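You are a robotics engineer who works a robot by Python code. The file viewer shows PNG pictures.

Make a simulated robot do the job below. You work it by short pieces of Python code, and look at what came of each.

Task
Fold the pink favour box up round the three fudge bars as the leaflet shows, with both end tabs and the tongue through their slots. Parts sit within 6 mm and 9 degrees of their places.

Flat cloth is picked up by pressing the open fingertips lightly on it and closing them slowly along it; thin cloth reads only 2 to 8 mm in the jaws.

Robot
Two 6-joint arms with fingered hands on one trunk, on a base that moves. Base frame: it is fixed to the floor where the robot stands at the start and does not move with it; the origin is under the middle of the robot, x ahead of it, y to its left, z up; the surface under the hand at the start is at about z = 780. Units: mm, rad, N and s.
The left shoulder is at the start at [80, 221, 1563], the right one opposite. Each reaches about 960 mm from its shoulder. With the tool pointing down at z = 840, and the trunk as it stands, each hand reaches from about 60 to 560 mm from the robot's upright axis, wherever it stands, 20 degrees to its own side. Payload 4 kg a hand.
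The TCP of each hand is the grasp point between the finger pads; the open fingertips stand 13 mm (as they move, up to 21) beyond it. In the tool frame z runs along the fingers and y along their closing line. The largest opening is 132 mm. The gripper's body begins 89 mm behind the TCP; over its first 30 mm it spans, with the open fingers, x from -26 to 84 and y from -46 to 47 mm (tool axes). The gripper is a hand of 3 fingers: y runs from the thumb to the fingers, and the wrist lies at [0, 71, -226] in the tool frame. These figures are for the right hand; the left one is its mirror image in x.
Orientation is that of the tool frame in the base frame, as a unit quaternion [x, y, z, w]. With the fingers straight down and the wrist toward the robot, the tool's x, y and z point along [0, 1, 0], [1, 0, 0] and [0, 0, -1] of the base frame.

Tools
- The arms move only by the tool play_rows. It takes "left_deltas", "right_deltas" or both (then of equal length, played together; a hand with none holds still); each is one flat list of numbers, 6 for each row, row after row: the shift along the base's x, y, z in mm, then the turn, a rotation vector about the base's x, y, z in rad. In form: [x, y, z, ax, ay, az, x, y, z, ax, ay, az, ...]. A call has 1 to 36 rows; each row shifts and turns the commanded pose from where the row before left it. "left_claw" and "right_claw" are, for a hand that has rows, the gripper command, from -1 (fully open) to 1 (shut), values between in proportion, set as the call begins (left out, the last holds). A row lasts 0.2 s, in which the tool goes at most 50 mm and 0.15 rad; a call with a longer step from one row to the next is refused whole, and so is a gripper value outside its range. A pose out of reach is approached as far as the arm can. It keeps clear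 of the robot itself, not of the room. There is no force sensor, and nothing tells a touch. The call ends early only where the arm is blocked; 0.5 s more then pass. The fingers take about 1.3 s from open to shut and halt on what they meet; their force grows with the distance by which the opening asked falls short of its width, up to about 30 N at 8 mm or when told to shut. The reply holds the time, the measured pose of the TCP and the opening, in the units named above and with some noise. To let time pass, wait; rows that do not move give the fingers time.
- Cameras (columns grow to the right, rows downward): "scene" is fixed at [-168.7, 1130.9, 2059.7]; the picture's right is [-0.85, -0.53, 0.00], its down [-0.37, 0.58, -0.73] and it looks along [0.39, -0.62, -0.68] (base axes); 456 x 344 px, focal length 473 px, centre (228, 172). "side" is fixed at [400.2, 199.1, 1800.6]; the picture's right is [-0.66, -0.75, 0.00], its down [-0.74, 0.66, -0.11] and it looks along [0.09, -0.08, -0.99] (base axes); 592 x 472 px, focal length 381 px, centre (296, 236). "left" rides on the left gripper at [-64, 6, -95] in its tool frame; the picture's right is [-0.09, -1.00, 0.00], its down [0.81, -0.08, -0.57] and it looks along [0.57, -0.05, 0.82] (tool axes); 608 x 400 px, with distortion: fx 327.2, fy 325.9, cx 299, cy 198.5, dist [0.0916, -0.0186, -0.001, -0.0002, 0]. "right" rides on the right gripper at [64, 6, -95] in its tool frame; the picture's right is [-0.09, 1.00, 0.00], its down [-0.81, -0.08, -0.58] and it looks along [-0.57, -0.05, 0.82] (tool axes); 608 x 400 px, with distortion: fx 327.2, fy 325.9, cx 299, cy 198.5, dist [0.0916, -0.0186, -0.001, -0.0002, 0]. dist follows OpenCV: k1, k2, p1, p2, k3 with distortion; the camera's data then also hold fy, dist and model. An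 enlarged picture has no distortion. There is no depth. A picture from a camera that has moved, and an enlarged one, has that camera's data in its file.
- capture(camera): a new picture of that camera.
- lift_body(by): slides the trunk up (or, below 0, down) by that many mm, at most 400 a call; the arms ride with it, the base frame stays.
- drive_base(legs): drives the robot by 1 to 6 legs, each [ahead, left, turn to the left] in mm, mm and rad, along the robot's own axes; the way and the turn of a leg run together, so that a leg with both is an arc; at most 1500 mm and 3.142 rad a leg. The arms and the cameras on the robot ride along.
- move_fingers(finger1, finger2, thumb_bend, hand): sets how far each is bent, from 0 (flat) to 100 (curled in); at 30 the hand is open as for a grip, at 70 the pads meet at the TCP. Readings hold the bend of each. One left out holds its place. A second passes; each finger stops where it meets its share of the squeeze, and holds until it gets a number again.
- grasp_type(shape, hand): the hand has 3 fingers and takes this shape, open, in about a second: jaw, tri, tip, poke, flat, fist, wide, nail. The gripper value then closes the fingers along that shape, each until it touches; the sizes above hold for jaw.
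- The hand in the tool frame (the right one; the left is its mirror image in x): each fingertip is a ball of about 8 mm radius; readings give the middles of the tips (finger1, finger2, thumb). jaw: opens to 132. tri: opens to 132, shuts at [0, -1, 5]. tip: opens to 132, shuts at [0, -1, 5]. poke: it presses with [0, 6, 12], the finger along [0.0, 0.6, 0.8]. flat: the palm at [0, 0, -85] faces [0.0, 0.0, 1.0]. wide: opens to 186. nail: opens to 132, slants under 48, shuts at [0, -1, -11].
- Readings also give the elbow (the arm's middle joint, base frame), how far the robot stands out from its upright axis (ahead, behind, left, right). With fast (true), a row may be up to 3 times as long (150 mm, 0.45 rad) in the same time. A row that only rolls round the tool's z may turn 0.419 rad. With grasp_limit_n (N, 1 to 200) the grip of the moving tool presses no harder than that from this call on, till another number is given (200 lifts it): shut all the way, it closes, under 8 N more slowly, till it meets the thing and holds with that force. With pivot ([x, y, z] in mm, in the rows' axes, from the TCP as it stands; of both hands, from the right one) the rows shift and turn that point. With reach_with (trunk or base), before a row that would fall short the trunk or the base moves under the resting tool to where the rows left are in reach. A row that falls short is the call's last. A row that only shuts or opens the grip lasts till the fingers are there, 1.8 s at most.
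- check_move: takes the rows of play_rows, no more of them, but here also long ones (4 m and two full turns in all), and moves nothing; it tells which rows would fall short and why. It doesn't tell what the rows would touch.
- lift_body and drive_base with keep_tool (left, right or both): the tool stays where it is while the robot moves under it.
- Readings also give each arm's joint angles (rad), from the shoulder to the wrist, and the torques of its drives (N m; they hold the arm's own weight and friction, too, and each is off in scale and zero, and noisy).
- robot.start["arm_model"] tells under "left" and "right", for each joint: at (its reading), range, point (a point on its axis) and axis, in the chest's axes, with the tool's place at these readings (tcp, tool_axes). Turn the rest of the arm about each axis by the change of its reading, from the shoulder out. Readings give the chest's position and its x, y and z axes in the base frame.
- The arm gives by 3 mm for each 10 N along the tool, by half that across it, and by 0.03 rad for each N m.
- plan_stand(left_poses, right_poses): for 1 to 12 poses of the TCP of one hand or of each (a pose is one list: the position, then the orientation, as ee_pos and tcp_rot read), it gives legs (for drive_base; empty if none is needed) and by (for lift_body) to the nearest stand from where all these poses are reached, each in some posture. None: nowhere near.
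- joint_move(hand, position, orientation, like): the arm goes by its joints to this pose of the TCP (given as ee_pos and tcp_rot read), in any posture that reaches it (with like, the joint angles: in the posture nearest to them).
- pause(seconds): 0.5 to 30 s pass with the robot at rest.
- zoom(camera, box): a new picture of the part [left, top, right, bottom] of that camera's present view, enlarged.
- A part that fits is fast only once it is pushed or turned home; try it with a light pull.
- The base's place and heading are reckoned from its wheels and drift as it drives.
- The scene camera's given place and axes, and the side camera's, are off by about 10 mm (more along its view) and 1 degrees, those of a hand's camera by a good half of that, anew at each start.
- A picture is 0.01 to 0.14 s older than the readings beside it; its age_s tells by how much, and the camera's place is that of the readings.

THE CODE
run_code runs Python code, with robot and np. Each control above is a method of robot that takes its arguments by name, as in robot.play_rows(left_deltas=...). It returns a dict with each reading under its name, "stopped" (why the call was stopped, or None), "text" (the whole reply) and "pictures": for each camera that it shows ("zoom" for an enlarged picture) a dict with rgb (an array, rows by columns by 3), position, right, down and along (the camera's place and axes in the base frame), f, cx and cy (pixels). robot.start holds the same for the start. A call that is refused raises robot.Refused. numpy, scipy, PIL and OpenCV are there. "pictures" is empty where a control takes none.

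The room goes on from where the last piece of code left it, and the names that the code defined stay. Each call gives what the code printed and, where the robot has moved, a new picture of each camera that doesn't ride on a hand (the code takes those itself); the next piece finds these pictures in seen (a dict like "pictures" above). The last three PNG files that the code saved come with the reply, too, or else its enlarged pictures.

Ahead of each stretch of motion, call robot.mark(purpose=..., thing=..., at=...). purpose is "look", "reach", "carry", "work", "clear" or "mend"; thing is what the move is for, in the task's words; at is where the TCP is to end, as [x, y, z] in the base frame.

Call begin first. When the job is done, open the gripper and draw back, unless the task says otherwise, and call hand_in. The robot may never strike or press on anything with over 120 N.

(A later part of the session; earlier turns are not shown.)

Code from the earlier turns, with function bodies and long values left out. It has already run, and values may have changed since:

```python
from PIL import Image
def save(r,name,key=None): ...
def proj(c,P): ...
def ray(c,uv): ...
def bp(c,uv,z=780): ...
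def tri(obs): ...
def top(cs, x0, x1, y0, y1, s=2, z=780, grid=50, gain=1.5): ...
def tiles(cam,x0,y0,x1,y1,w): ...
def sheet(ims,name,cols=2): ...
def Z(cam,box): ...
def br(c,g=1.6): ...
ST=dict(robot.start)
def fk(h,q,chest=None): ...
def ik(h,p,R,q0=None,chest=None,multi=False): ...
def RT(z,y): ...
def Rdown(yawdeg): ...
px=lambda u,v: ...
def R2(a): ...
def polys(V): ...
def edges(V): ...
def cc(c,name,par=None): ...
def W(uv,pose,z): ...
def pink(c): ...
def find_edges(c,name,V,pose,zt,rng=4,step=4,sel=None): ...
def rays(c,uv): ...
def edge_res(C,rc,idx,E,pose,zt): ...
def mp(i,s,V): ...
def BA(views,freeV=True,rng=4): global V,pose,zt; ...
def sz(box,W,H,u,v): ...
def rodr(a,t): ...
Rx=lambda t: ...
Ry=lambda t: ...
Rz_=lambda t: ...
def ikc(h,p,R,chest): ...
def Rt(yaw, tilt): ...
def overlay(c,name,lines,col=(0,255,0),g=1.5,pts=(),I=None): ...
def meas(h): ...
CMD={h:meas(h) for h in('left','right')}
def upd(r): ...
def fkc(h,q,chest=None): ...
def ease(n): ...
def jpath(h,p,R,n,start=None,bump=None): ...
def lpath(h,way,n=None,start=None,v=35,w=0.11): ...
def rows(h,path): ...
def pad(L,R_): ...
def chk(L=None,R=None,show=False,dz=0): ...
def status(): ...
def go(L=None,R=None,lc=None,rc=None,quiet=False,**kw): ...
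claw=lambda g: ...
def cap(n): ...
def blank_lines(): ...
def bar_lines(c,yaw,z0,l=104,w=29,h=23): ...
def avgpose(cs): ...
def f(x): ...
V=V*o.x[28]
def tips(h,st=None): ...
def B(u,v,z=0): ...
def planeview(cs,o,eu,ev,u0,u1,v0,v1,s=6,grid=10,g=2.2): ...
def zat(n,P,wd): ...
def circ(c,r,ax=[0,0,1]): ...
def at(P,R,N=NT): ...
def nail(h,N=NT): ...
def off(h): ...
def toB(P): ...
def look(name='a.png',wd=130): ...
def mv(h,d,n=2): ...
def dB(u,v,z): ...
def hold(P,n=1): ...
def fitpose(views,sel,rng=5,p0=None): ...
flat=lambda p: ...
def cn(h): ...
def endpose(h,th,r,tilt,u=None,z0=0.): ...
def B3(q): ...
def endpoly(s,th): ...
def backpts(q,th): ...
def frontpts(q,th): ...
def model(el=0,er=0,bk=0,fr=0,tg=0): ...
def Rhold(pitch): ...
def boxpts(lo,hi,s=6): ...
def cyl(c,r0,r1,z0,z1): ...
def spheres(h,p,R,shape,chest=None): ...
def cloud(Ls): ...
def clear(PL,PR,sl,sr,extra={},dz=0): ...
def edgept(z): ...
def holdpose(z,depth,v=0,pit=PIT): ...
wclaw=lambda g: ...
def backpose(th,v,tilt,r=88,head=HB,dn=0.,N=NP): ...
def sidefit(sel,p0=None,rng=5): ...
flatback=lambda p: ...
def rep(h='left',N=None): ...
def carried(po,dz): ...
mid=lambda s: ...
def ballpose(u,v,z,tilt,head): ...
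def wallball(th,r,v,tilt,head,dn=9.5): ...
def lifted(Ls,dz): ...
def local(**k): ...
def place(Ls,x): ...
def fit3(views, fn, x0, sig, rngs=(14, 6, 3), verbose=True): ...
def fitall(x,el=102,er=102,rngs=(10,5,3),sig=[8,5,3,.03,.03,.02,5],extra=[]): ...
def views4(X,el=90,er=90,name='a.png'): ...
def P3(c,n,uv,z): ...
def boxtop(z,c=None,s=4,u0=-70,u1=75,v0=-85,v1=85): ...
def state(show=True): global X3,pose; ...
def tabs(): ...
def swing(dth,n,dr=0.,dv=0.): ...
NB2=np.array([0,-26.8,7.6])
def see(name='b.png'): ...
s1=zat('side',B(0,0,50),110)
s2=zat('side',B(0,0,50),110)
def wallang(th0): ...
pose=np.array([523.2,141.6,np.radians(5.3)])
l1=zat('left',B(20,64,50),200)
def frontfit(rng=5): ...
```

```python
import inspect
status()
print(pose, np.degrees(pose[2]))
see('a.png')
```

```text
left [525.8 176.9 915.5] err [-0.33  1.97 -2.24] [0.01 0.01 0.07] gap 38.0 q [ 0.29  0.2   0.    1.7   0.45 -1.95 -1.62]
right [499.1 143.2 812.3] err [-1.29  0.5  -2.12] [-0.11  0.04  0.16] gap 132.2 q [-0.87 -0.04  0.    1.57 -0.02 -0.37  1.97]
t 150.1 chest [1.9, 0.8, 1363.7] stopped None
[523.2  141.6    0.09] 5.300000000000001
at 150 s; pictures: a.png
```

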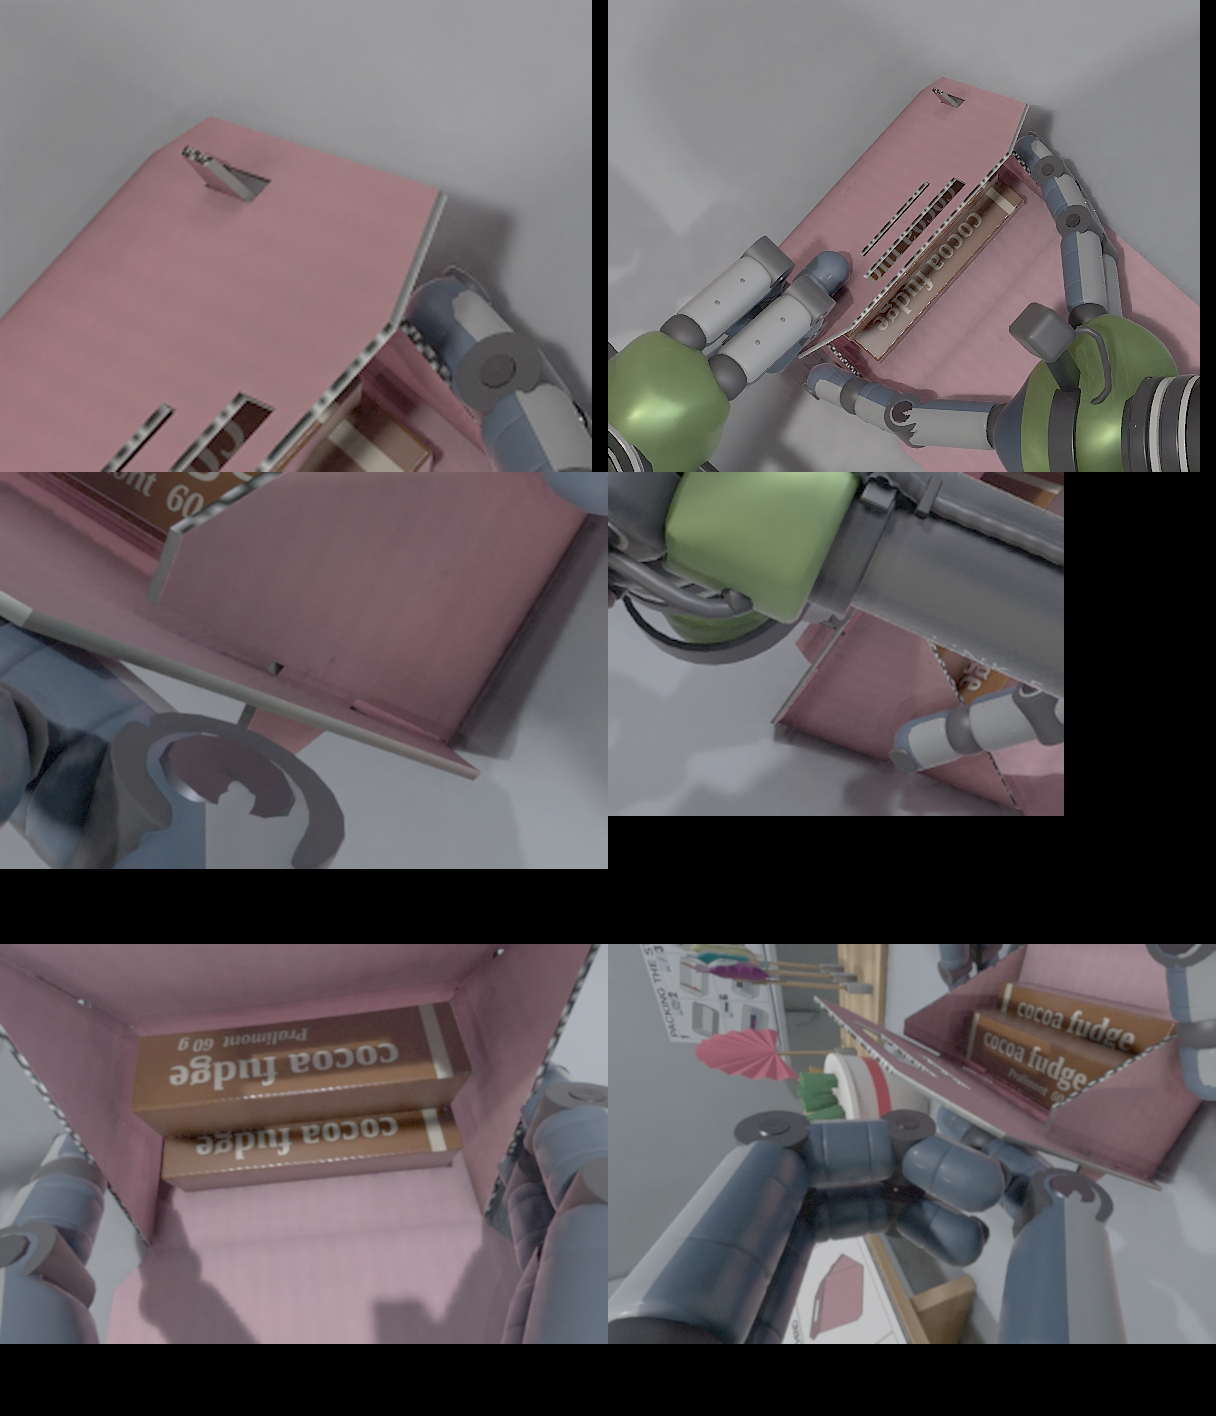

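```python
import os,glob
print(sorted(glob.glob('*.png')))
X=wallang(116); pf=frontfit()
print(X,pf)
a=Z('left',[20,0,200,120])
b=Z('scene',[0,40,228,212])
c=cap('scene'); d=cap('side')
sheet([br(a,1.5),br(b,1.5),br(c,1.5),br(d,1.5)],'a.png')
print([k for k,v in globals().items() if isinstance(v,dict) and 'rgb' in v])
```

```text
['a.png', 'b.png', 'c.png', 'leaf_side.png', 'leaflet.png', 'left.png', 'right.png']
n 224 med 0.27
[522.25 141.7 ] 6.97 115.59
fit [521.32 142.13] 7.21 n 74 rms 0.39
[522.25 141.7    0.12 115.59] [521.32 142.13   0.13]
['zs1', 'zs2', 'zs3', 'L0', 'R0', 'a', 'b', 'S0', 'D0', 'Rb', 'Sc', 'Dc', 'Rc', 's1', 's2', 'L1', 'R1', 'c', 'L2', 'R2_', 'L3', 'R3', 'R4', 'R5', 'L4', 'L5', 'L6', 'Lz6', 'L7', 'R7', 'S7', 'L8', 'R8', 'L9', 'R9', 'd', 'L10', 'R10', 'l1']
at 150 s; pictures: a.png
```

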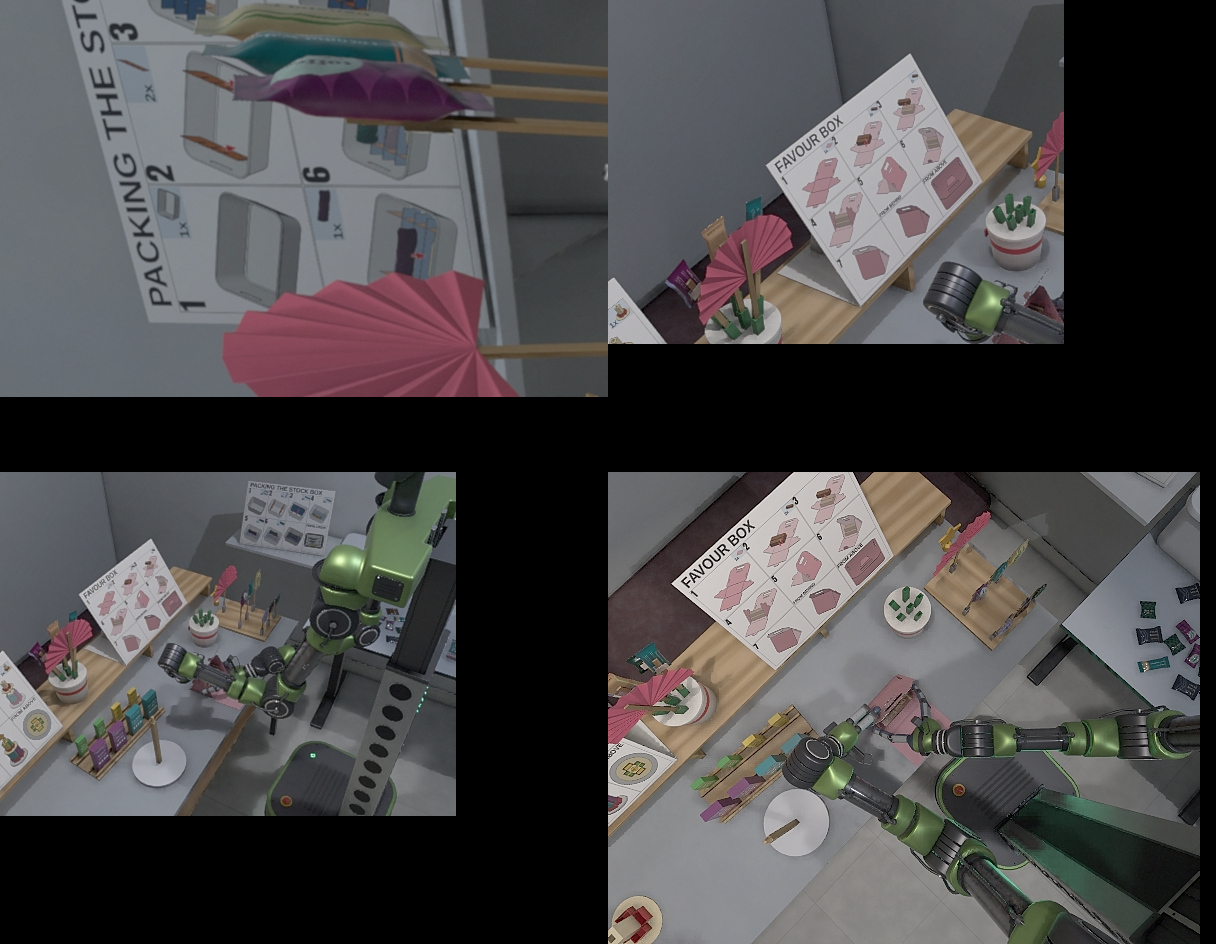

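View /leaflet.png

```text
The path /leaflet.png does not exist. Please provide a valid path.
```

```python
print(os.getcwd())
ims=[br(Z('side',b),1.3) for b in ([205,30,275,86],[135,135,205,191],[180,100,250,156],[228,60,298,116])]
sheet(ims,'a.png')
Image.open('leaflet.png').save('b.png'); Image.open('leaf_side.png').save('c.png')
```

```text
/workdir/runs/start0
at 150 s; pictures: a.png, b.png, c.png
```

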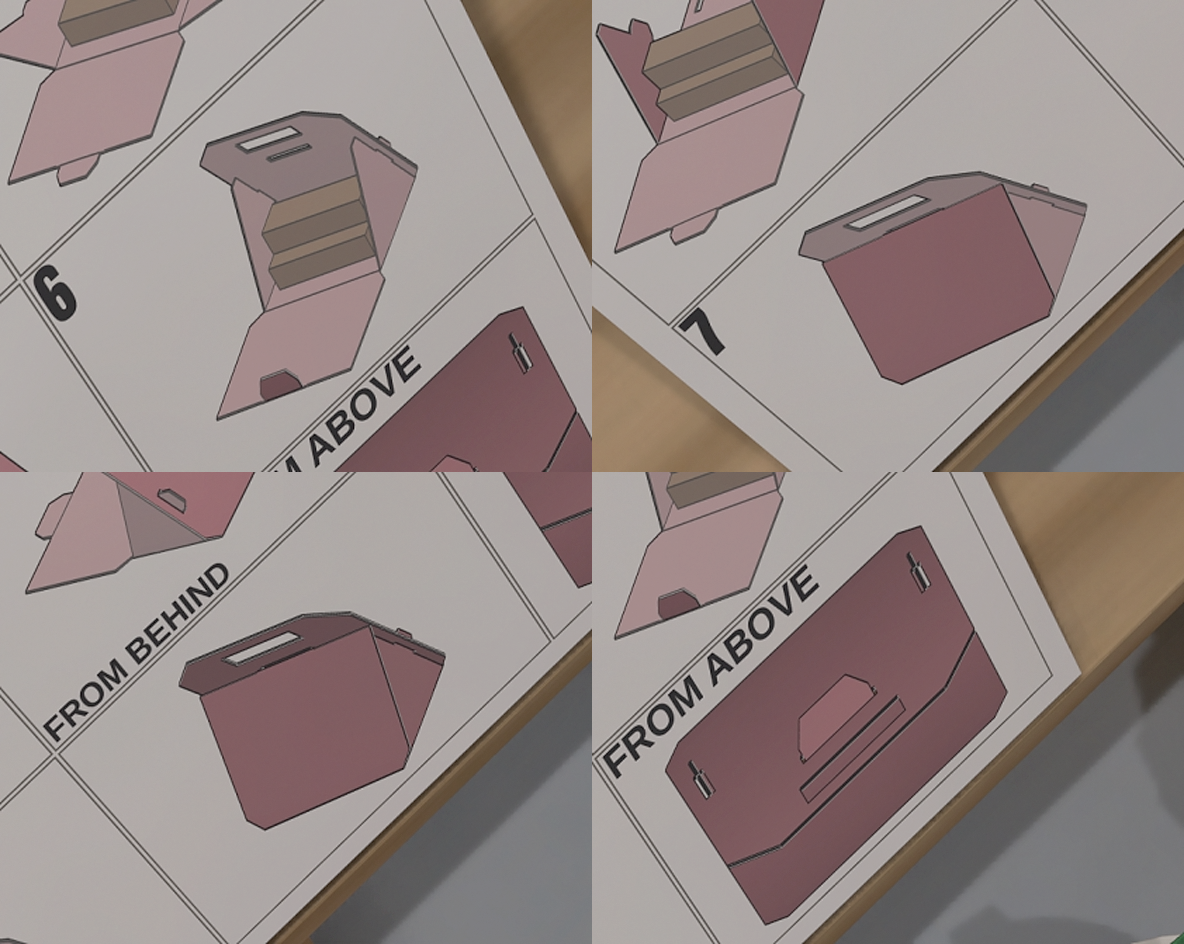

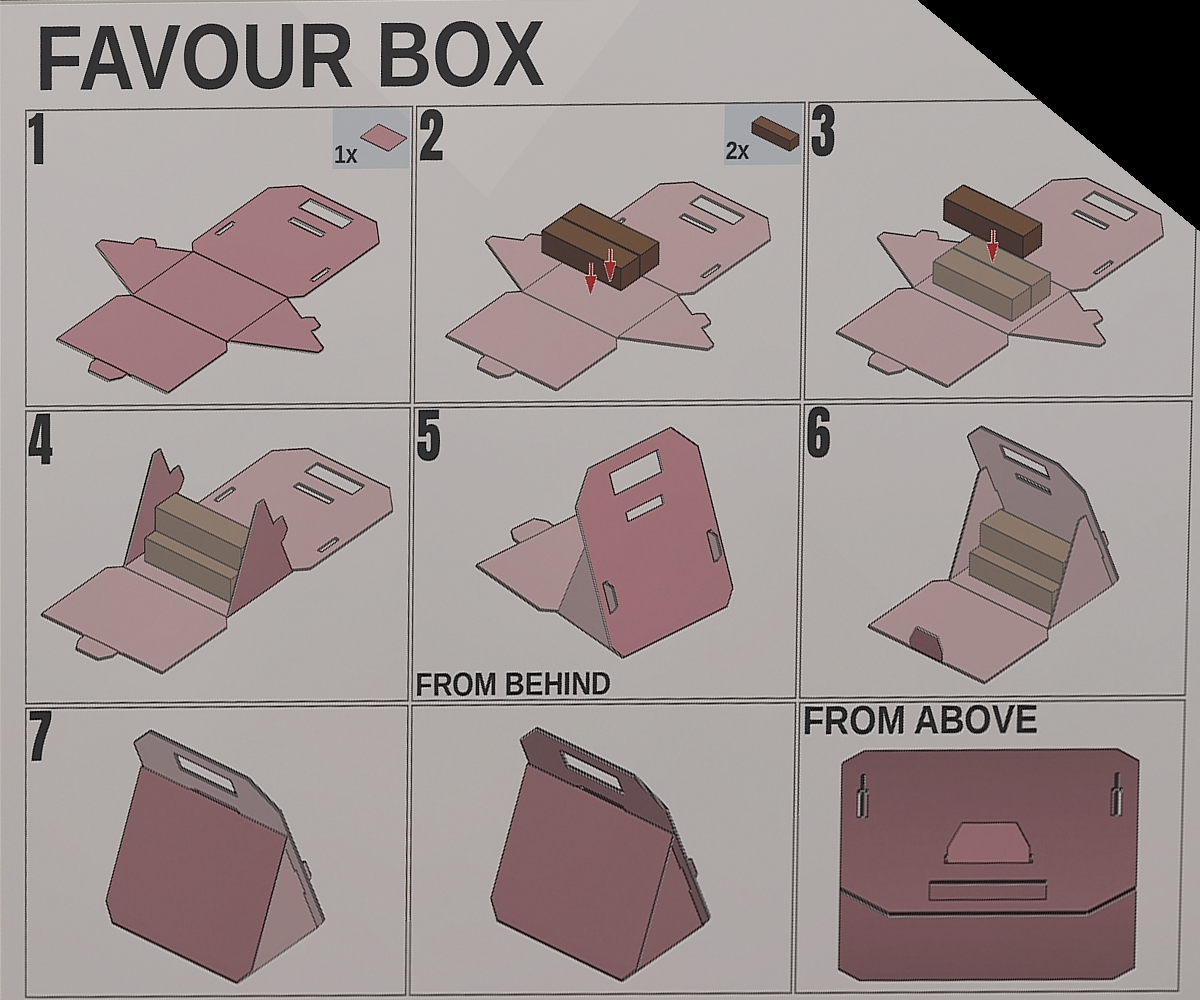

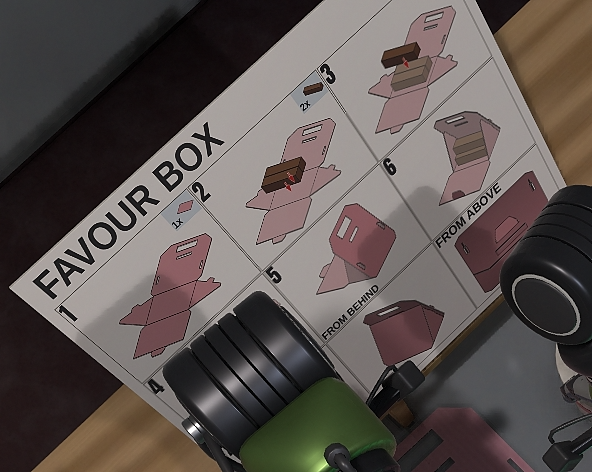

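```python
pose=np.array([521.8,141.9,np.radians(7.1)])
tp=np.array([502.0,141.9,np.radians(4.6)])
def slide(tp,n,hs=('left','right'),rotL=False):
    out={}
    for h in hs:
        p,R=CMD[h];N=NB2 if h=='left' else np.zeros(3);P=p+R@N;o=[]
        for s in ease(n):
            da=(tp[2]-pose[2])*s;c=pose[:2]+(tp[:2]-pose[:2])*s;Q=np.r_[c+R2(da)@(P[:2]-pose[:2]),P[2]]
            o.append(at(Q,Rz_(da)@R if (h=='right' or rotL) else R,N))
        out[h]=o
    return out
S_=slide(tp,6)
print(toB(nail('left',NB2)),[toB(t) for t in tips('right')])
chk(S_['left'],S_['right'])
clear(S_['left'],S_['right'],'point','wide')
```

```text
[  8.48  38.92 108.23] [array([-15.21, -72.02,  40.38]), array([-28.47, -71.95,  20.72]), array([-14.94,  76.66,  29.44])]
left 6 max step 3.9 0.0 D 534
  qmin [ 0.28  0.17  0.    1.68  0.45 -1.97 -1.62] qmax [ 0.29  0.21  0.    1.74  0.45 -1.95 -1.62]
right 6 max step 4.2 0.009 D 564
  qmin [-0.93 -0.05  0.    1.56 -0.26 -0.39  1.97] qmax [-0.87 -0.03  0.    1.58 -0.02 -0.37  2.24]
every row is in reach
left fingertips at the last pose, as now bent (base frame): [[491.0, 224.0, 916.0], [515.0, 226.0, 916.0], [507.0, 180.0, 890.0]]
right fingertips at the last pose, as now bent (base frame): [[492.0, 69.0, 820.0], [480.0, 67.0, 800.0], [481.0, 217.0, 810.0]]
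{'r-table': (23, 5, 'fing')}
  left min [  0.28   0.17   0.     1.68   0.45  -1.97  -1.62 521.31] max [  0.29   0.21   0.     1.74   0.45  -1.95  -1.62 534.44]
  right min [ -0.93  -0.05   0.     1.56  -0.26  -0.39   1.97 559.97] max [ -0.87  -0.03   0.     1.58  -0.02  -0.37   2.24 564.27]
at 150 s; pictures: scene, side
```

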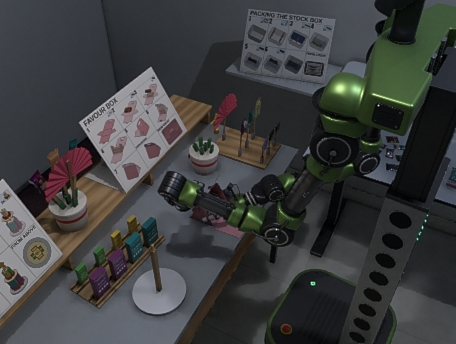

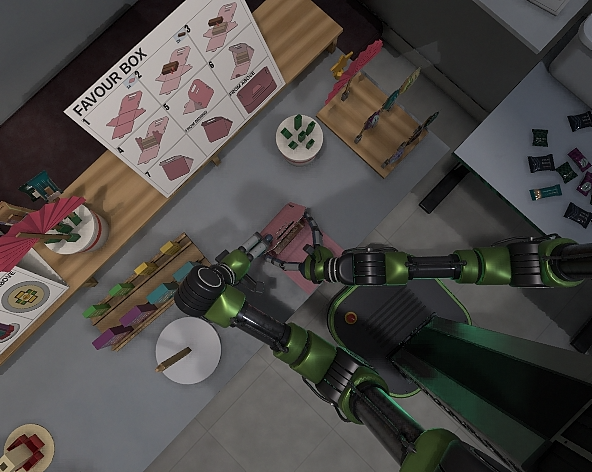

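```python
robot.mark(purpose='carry',thing='pink favour box',at=[float(x) for x in S_['right'][-1][0]])
go(S_['left'],S_['right'])
pose=tp.copy()
X=wallang(116); pf=frontfit()
see('a.png')
```

```text
left [507.5 175.8 916. ] err [-0.47  1.08 -1.74] [ 0.27 -0.1  -0.12] gap 38.2 q [ 0.3   0.16  0.    1.76  0.45 -1.97 -1.62]
right [480.9 143.3 811.7] err [ 0.25 -0.33 -2.72] [-0.11  0.1   0.3 ] gap 132.2 q [-0.94 -0.06  0.    1.58 -0.27 -0.39  2.25]
t 151.9 chest [2.2, 0.7, 1363.7] stopped None
n 227 med 0.2
[505.02 141.36] 4.41 116.6
fit [503.67 141.87] 4.63 n 65 rms 0.43
at 152 s; pictures: scene, side, a.png
```

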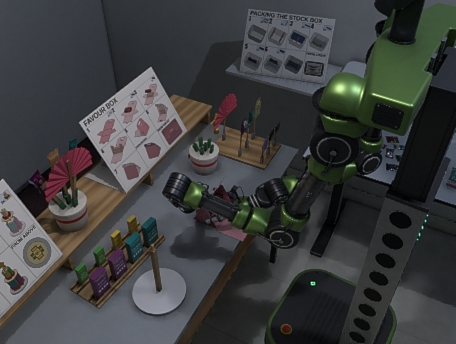

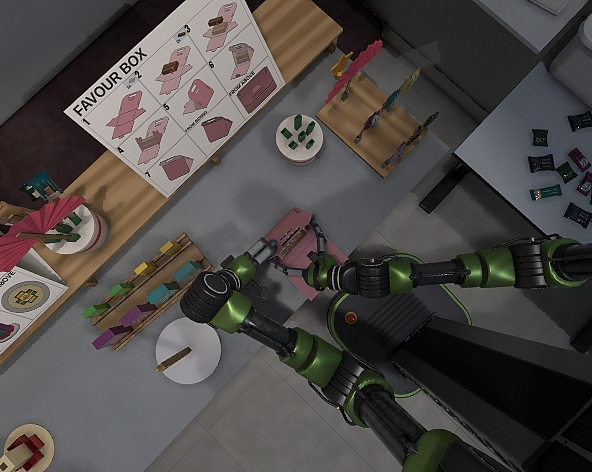

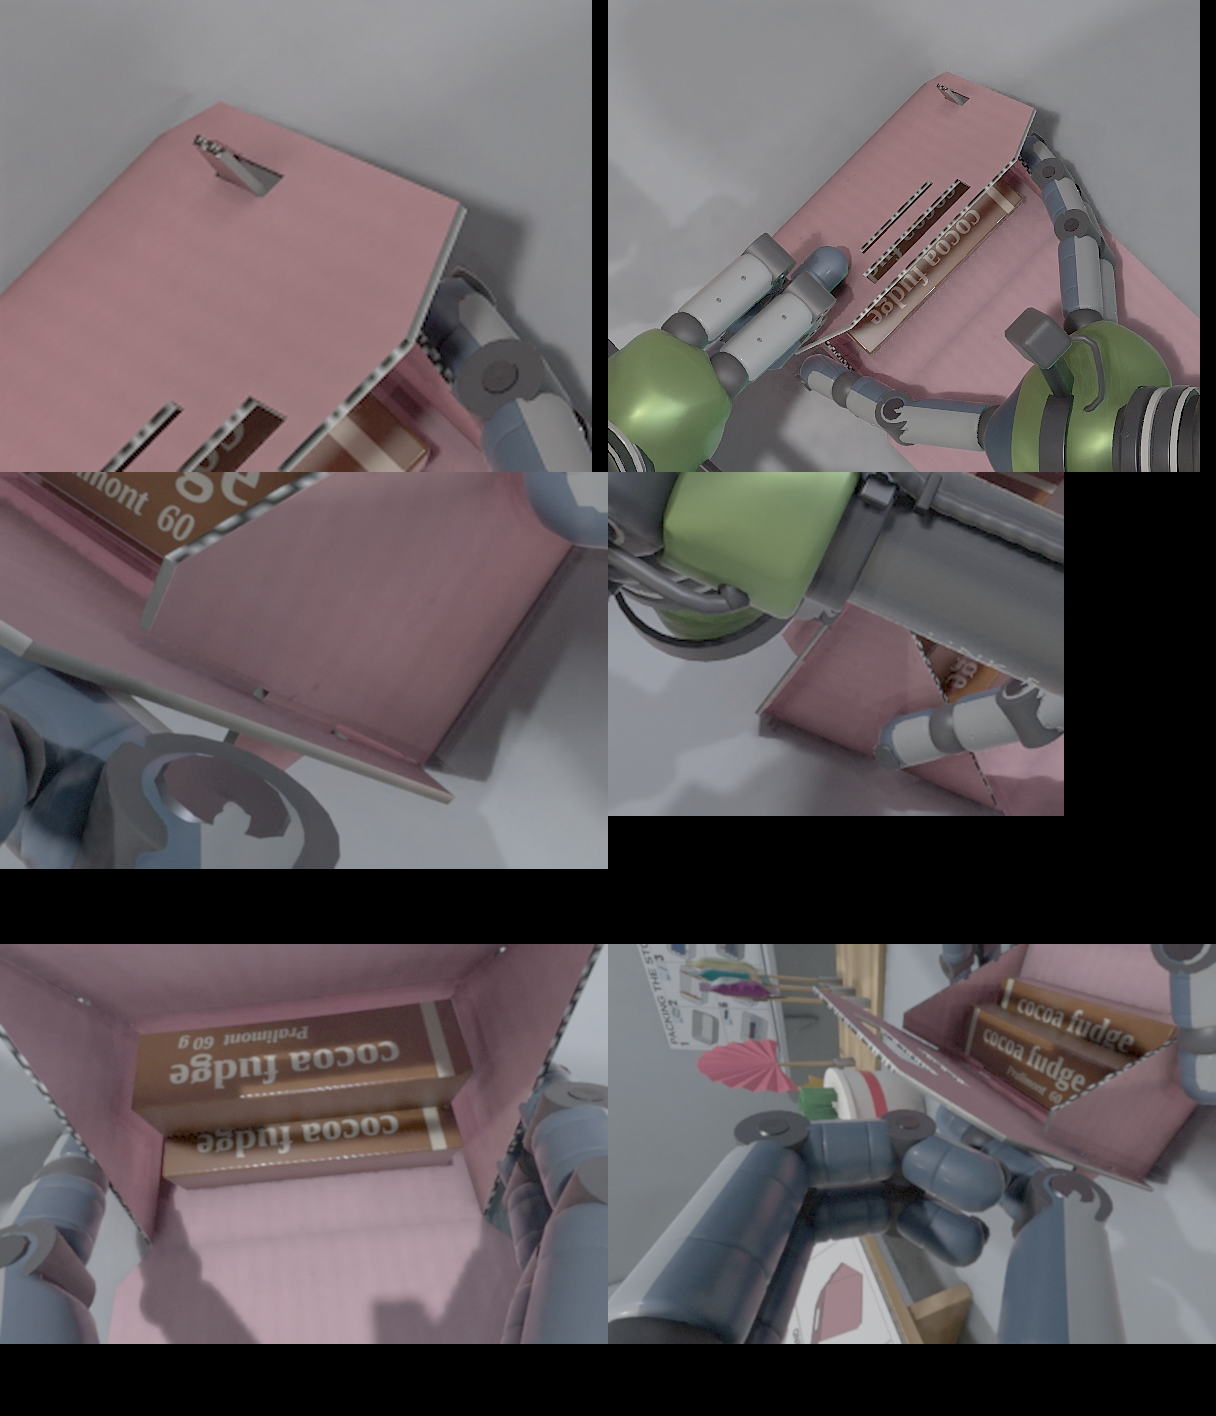

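```python
pose=np.array([504.2,141.7,np.radians(4.55)])
def barlines(u,v,z0,L=106,Wd=29,H=22):
    c=lambda a,b,z:B(u+a*Wd/2,v+b*L/2,z)
    t=[c(-1,-1,z0+H),c(1,-1,z0+H),c(1,1,z0+H),c(-1,1,z0+H),c(-1,-1,z0+H)]
    f=[c(-1,-1,z0+H),c(-1,-1,z0),c(-1,1,z0),c(-1,1,z0+H)]
    return [np.array(t),np.array(f)]
bl=barlines(-14.5,0,2)+barlines(0,0,24)
r1=zat('right',B(-10,0,25),420);l1=zat('left',B(-5,0,25),260);s1=zat('side',B(-5,0,25),70)
ml=model(el=90,er=90,bk=116.6)
sheet([overlay(r1,'right',bl+ml,g=2.2),overlay(l1,'left',bl+ml,g=2.2),overlay(s1,'side',bl+ml,g=2.2),br(r1,2.2)],'a.png')
print(V)
```

```text
[[ 210.37  -50.98]
 [ 185.15  -76.11]
 [  62.31  -76.1 ]
 [  49.11  -64.02]
 [  31.48  -99.53]
 [  35.31 -102.32]
 [  40.67 -108.97]
 [  33.64 -123.13]
 [  24.94 -124.07]
 [  20.45 -121.48]
 [   5.32 -151.69]
 [  -4.45 -152.15]
 [ -48.61  -63.99]
 [ -61.62  -75.98]
 [-158.6   -76.03]
 [-158.57  -21.46]
 [-169.27  -20.68]
 [-180.53  -14.05]
 [ 197.93  -29.89]
 [ 179.38  -29.71]
 [ 161.85  -21.94]
 [ 153.88  -22.1 ]
 [ 115.3   -61.3 ]
 [ 115.3   -66.8 ]
 [  88.9   -66.8 ]
 [  88.9   -61.3 ]]
at 152 s; pictures: a.png
```

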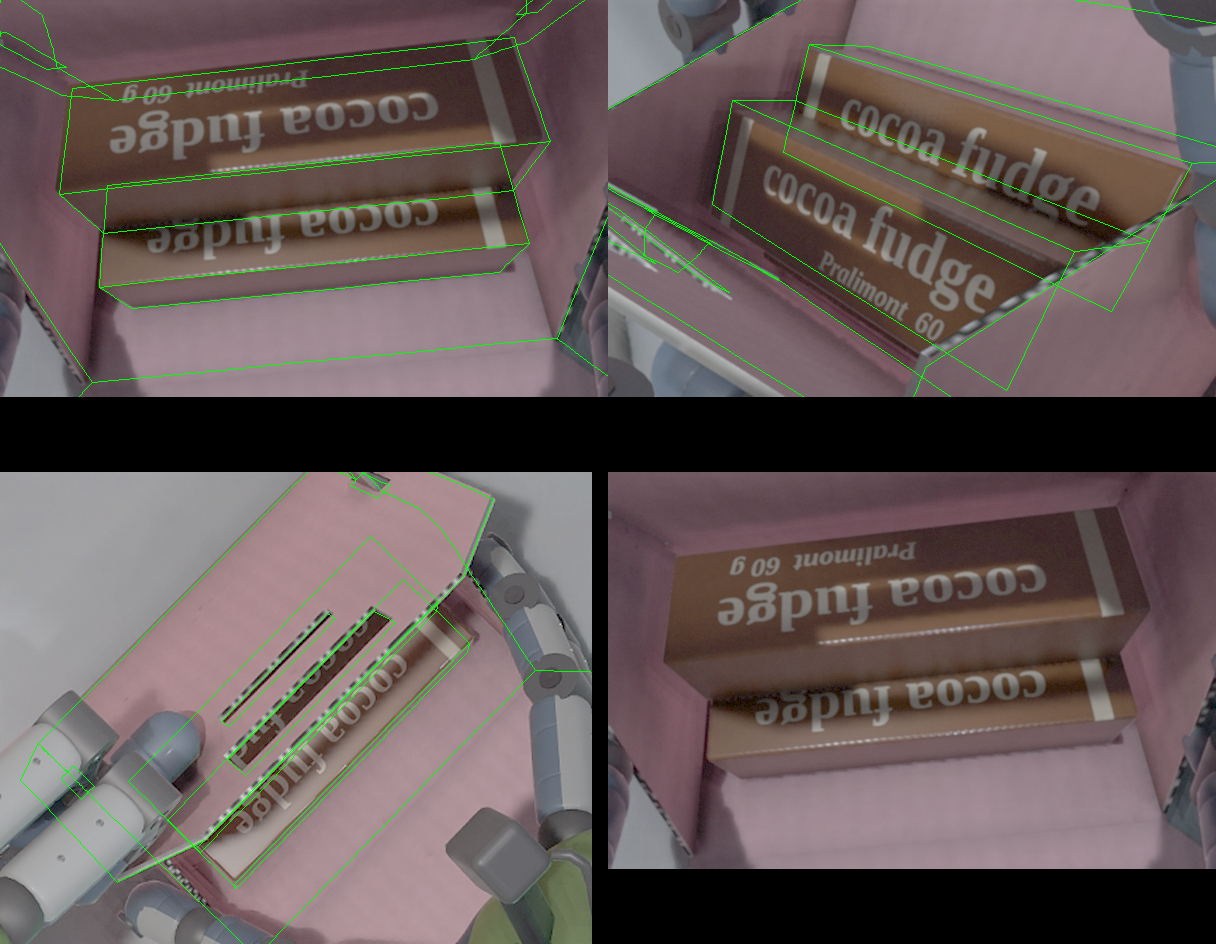

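```python
b0=toB(nail('left',NB2));tq0=np.array(ST['left_joint torques']);print(b0,ST['left_bend'],ST['left_fingertips'],tq0)
P=swing(2.0,3)
robot.mark(purpose='work',thing='handle wall of the favour box',at=[float(x) for x in P[-1][0]])
go(hold(P,1))
print(toB(nail('left',NB2)),ST['left_bend'],ST['left_fingertips'],np.array(ST['left_joint torques'])-tq0)
X=wallang(116.5)
see('a.png')
```

```text
[  6.05  38.54 108.75] [100.0, 100.0, 64.0] [[-11.9, -21.5, -44.4], [12.4, -21.7, -44.4], [0.8, -26.1, 8.0]] [ 2.08  9.45  1.27  4.53  0.38 -0.7   0.2 ]
left [503.8 177.1 917. ] err [-0.39  2.68  0.82] [ 0.43 -0.04 -0.02] gap 38.2 q [ 0.3   0.15  0.    1.77  0.45 -1.97 -1.62]
right [478.8 144.2 813.6] err [-1.85  0.57 -0.82] [-0.11  0.1   0.3 ] gap 132.6 q [-0.94 -0.06  0.    1.59 -0.27 -0.39  2.25]
t 152.9 chest [1.9, 0.6, 1363.7] stopped None
[  2.44  40.2  109.77] [100.0, 100.0, 64.0] [[-11.9, -21.5, -44.4], [12.4, -21.7, -44.4], [0.8, -26.1, 8.0]] [-1.03 -1.59  0.49 -0.41 -0.04 -0.13 -0.07]
n 223 med 0.17
[505.04 141.3 ] 4.28 118.44
at 153 s; pictures: scene, side, a.png
```

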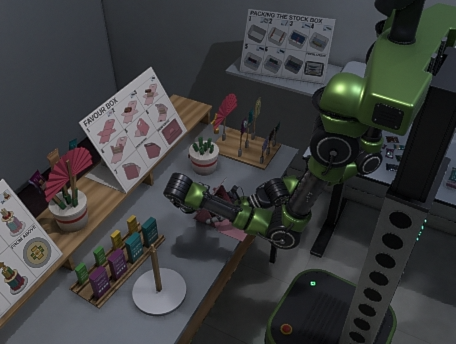

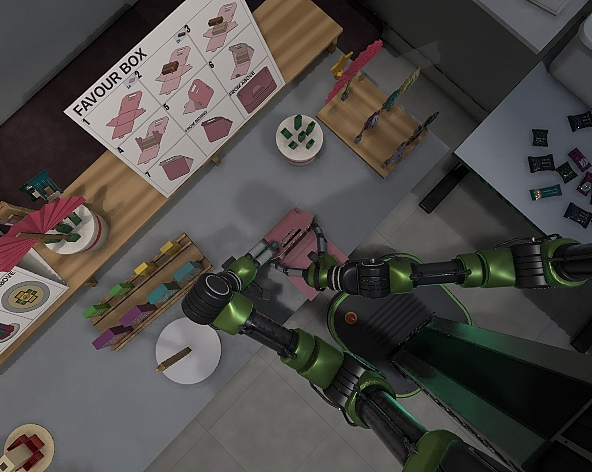

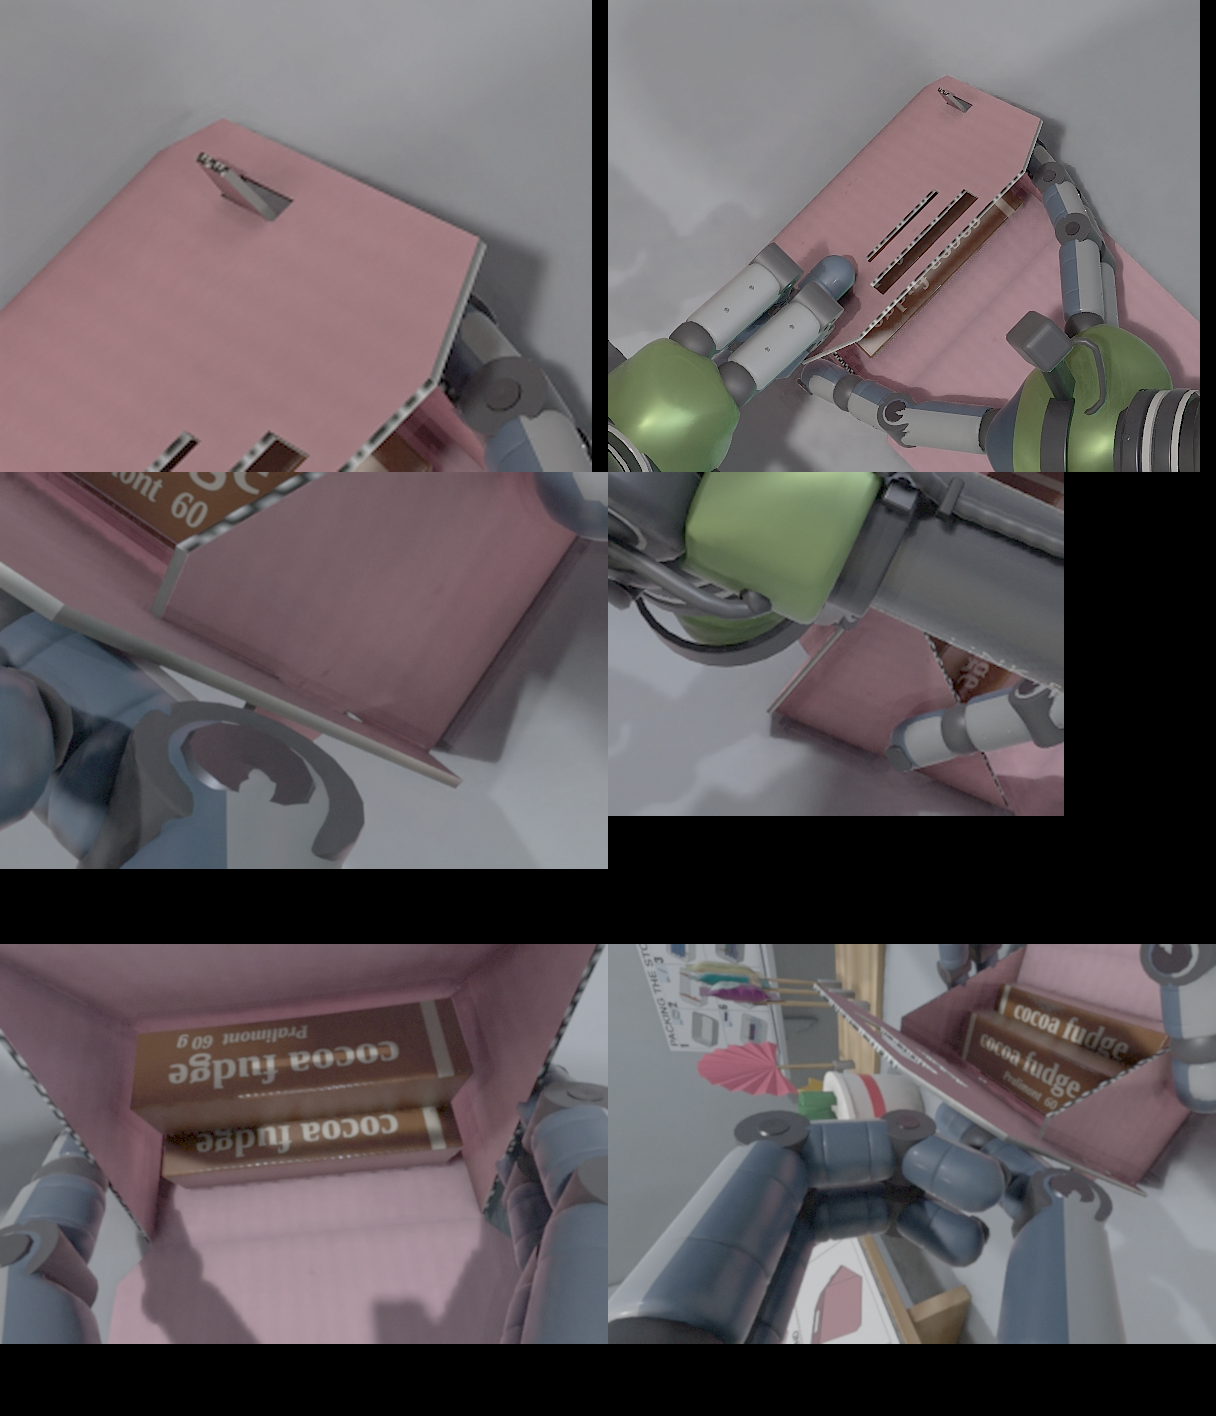

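```python
P=swing(-4.5,3)
robot.mark(purpose='work',thing='handle wall of the favour box',at=[float(x) for x in P[-1][0]])
go(hold(P,1))
print(toB(nail('left',NB2)),ST['left_bend'],ST['left_fingertips'],np.array(ST['left_joint torques'])-tq0)
X=wallang(115.5)
see('a.png')
```

```text
left [512.2 177.  916.8] err [-0.57  1.9  -2.7 ] [ 0.26  0.21 -0.05] gap 38.4 q [ 0.3   0.17  0.    1.74  0.45 -1.97 -1.62]
right [479.1 144.4 813.2] err [-1.55  0.77 -1.22] [-0.06  0.2   0.2 ] gap 132.1 q [-0.94 -0.06  0.    1.59 -0.27 -0.39  2.25]
t 154.0 chest [1.8, 0.6, 1363.7] stopped None
[ 10.68  39.37 109.55] [100.0, 100.0, 64.0] [[-11.9, -21.5, -44.4], [12.4, -21.7, -44.4], [-0.3, -27.0, 7.6]] [0.01 3.8  0.54 0.85 0.13 0.77 0.27]
n 220 med 0.29
[503.99 141.54] 4.12 117.31
at 154 s; pictures: scene, side, a.png
```

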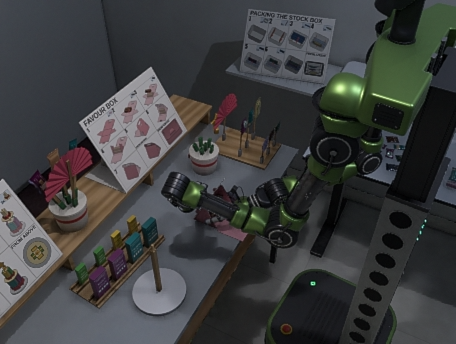

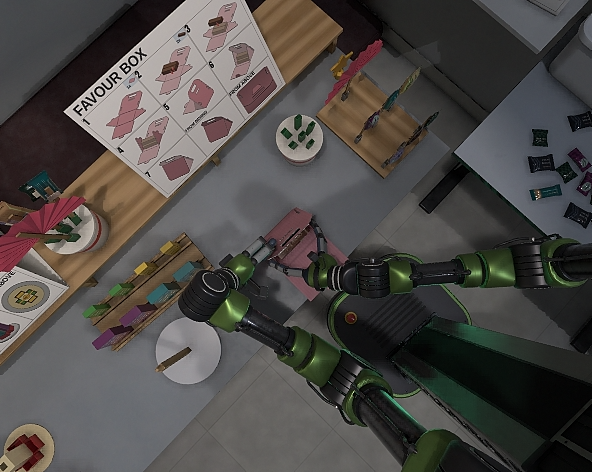

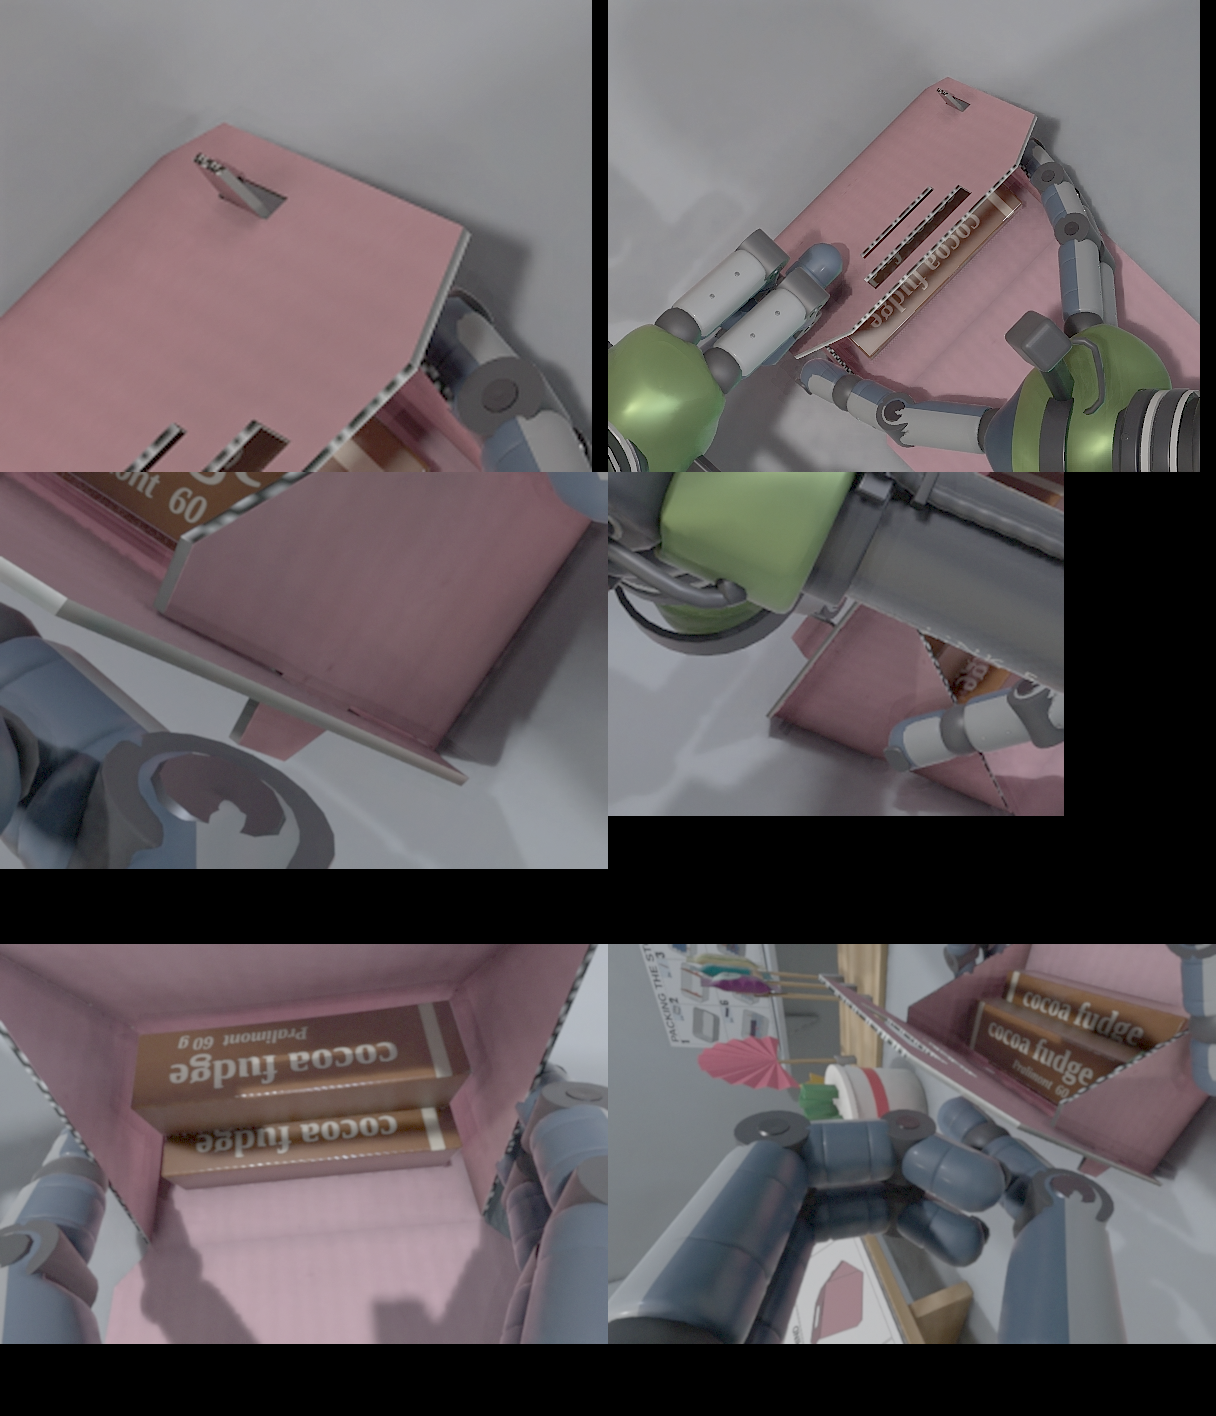

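```python
pose=np.array([504.0,141.6,np.radians(4.3)])
ch=np.array(ST['chest position'])
print('now',ikc('right',*CMD['right'],ch)[0])
for hd in (184.5,4.5):
  for t in (-60,-50,-40,-30,-15,0,12,26,40):
    R=Rt(hd,t if hd>90 else -t);p,_=at(B(-142.6,0,9.5),R,np.array([0,-17 if hd>90 else 17,6.]))
    q,D,w,e=ikc('right',p,R,ch);ql=ikc('left',p,R,ch)[0];print(hd,t,q,int(D),w.round(),'L',ql)
for pit in (50,60,70,80):
  for (u,z) in ((-160,-10),(-130,60),(-70,95),(-30,80)):
    R=Rhold(pit);q,D,w,e=ikc('right',B(u,0,z),R,ch);print(pit,u,z,q,int(D),w.round())
```

```text
now [-0.93 -0.05  0.    1.58 -0.26 -0.39  2.24]
184.5 -60 [-1.45 -0.02  0.    1.22 -1.81 -1.45 -1.17] 631 [118. 112. 829.] L [-1.2  -0.56  0.    1.63 -1.87 -1.41 -1.02]
184.5 -50 [-1.42 -0.06  0.    1.4  -1.63 -1.34 -1.33] 597 [129. 113. 871.] L [-1.12 -0.61  0.    1.79 -1.72 -1.23 -1.16]
184.5 -40 [-1.36 -0.08  0.    1.54 -1.42 -1.27 -1.5 ] 568 [146. 114. 910.] L [-0.99 -0.63  0.    1.93 -1.53 -1.04 -1.35]
184.5 -30 [-1.3  -0.08  0.    1.64 -1.2  -1.24 -1.69] 545 [171. 116. 946.] L [-0.84 -0.63  0.    2.04 -1.25 -0.9  -1.64]
184.5 -15 [-1.18 -0.03  0.    1.72 -0.87 -1.26 -1.95] 525 [218. 120. 990.] L [-0.62 -0.56  0.    2.14 -0.74 -0.9  -2.17]
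184.5 0 [-1.05  0.05  0.    1.72 -0.57 -1.36 -2.17] 525 [ 274.  124. 1021.] L [-0.45 -0.43  0.    2.15 -0.37 -1.12 -2.55]
184.5 12 [-0.95  0.13  0.    1.66 -0.37 -1.47 -2.29] 540 [ 324.  128. 1034.] L [-0.36 -0.31  0.    2.1  -0.2  -1.35 -2.71]
184.5 26 [-0.85  0.24  0.    1.52 -0.17 -1.58 -2.38] 572 [ 384.  133. 1036.] L [-0.28 -0.15  0.    1.98 -0.08 -1.59 -2.8 ]
184.5 40 [-0.77  0.36  0.    1.31  0.   -1.67 -2.45] 615 [ 443.  137. 1023.] L [-0.22 -0.01  0.    1.79  0.   -1.78 -2.84]
4.5 -60 [-1.25 -0.06  0.    1.64 -0.32 -1.44  1.19] 545 [189. 117. 952.] L [-0.74 -0.6   0.    2.04 -0.27 -1.21  0.89]
4.5 -50 [-1.17 -0.03  0.    1.69 -0.16 -1.58  1.09] 533 [219. 120. 979.] L [-0.61 -0.56  0.    2.1  -0.11 -1.41  0.7 ]
4.5 -40 [-1.09  0.01  0.    1.7  -0.   -1.72  1.01] 530 [ 254.  122. 1001.] L [-0.5  -0.48  0.    2.13 -0.   -1.64  0.58]
4.5 -30 [-1.01  0.07  0.    1.68  0.15 -1.85  0.97] 536 [ 293.  125. 1017.] L [-0.41 -0.39  0.    2.11  0.09 -1.88  0.51]
4.5 -15 [-0.9   0.18  0.    1.57  0.35 -2.03  0.94] 560 [ 354.  130. 1027.] L [-0.31 -0.24  0.    2.02  0.2  -2.18  0.47]
4.5 0 [-0.81  0.3   0.    1.39  0.55 -2.17  0.94] 599 [ 415.  135. 1021.] L [-0.25 -0.08  0.    1.86  0.32 -2.43  0.5 ]
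4.5 12 [-0.75  0.41  0.    1.18  0.68 -2.25  0.93] 638 [ 462.  139. 1005.] L [-0.21  0.03  0.    1.69  0.42 -2.57  0.54]
4.5 26 [-0.7   0.58  0.    0.82  0.79 -2.29  0.87] 688 [511. 143. 974.] L [-0.18  0.16  0.    1.44  0.55 -2.68  0.61]
4.5 40 None 739 [551. 146. 932.] L [-0.16  0.3   0.    1.13  0.64 -2.75  0.65]
50 -160 -10 [-1.21 -0.23  0.    1.69 -0.58 -0.5   2.74] 532 [177.  46. 915.]
50 -130 60 [-1.12 -0.22  0.    1.89 -0.31 -0.64  2.42] 483 [207.  48. 985.]
50 -70 95 [-0.96 -0.12  0.    1.9  -0.08 -0.72  2.15] 479 [ 267.   53. 1020.]
50 -30 80 [-0.88 -0.06  0.    1.79  0.04 -0.68  2.02] 508 [ 307.   56. 1005.]
60 -160 -10 [-1.28 -0.23  0.    1.6  -1.09 -0.46 -3.13] 555 [155.  44. 883.]
60 -130 60 [-1.19 -0.24  0.    1.81 -0.68 -0.51  2.68] 502 [185.  47. 953.]
60 -70 95 [-1.02 -0.16  0.    1.84 -0.32 -0.53  2.27] 494 [245.  51. 988.]
60 -30 80 [-0.92 -0.1   0.    1.74 -0.16 -0.47  2.1 ] 521 [285.  54. 973.]
70 -160 -10 [-1.34 -0.21  0.    1.47 -1.59 -0.52 -2.74] 584 [138.  43. 847.]
70 -130 60 [-1.24 -0.24  0.    1.71 -1.18 -0.46  3.06] 528 [168.  45. 917.]
70 -70 95 [-1.06 -0.18  0.    1.76 -0.74 -0.37  2.58] 516 [228.  50. 952.]
70 -30 80 [-0.96 -0.12  0.    1.65 -0.58 -0.28  2.41] 542 [268.  53. 937.]
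80 -160 -10 [-1.38 -0.17  0.    1.3  -1.96 -0.64 -2.47] 616 [128.  42. 809.]
80 -130 60 [-1.27 -0.23  0.    1.58 -1.7  -0.49 -2.82] 559 [158.  45. 879.]
80 -70 95 [-1.09 -0.18  0.    1.65 -1.47 -0.31 -3.1 ] 543 [218.  49. 914.]
80 -30 80 [-0.98 -0.11  0.    1.53 -1.63 -0.2  -2.94] 569 [258.  52. 899.]
at 154 s; pictures: none, as the robot has not moved
```

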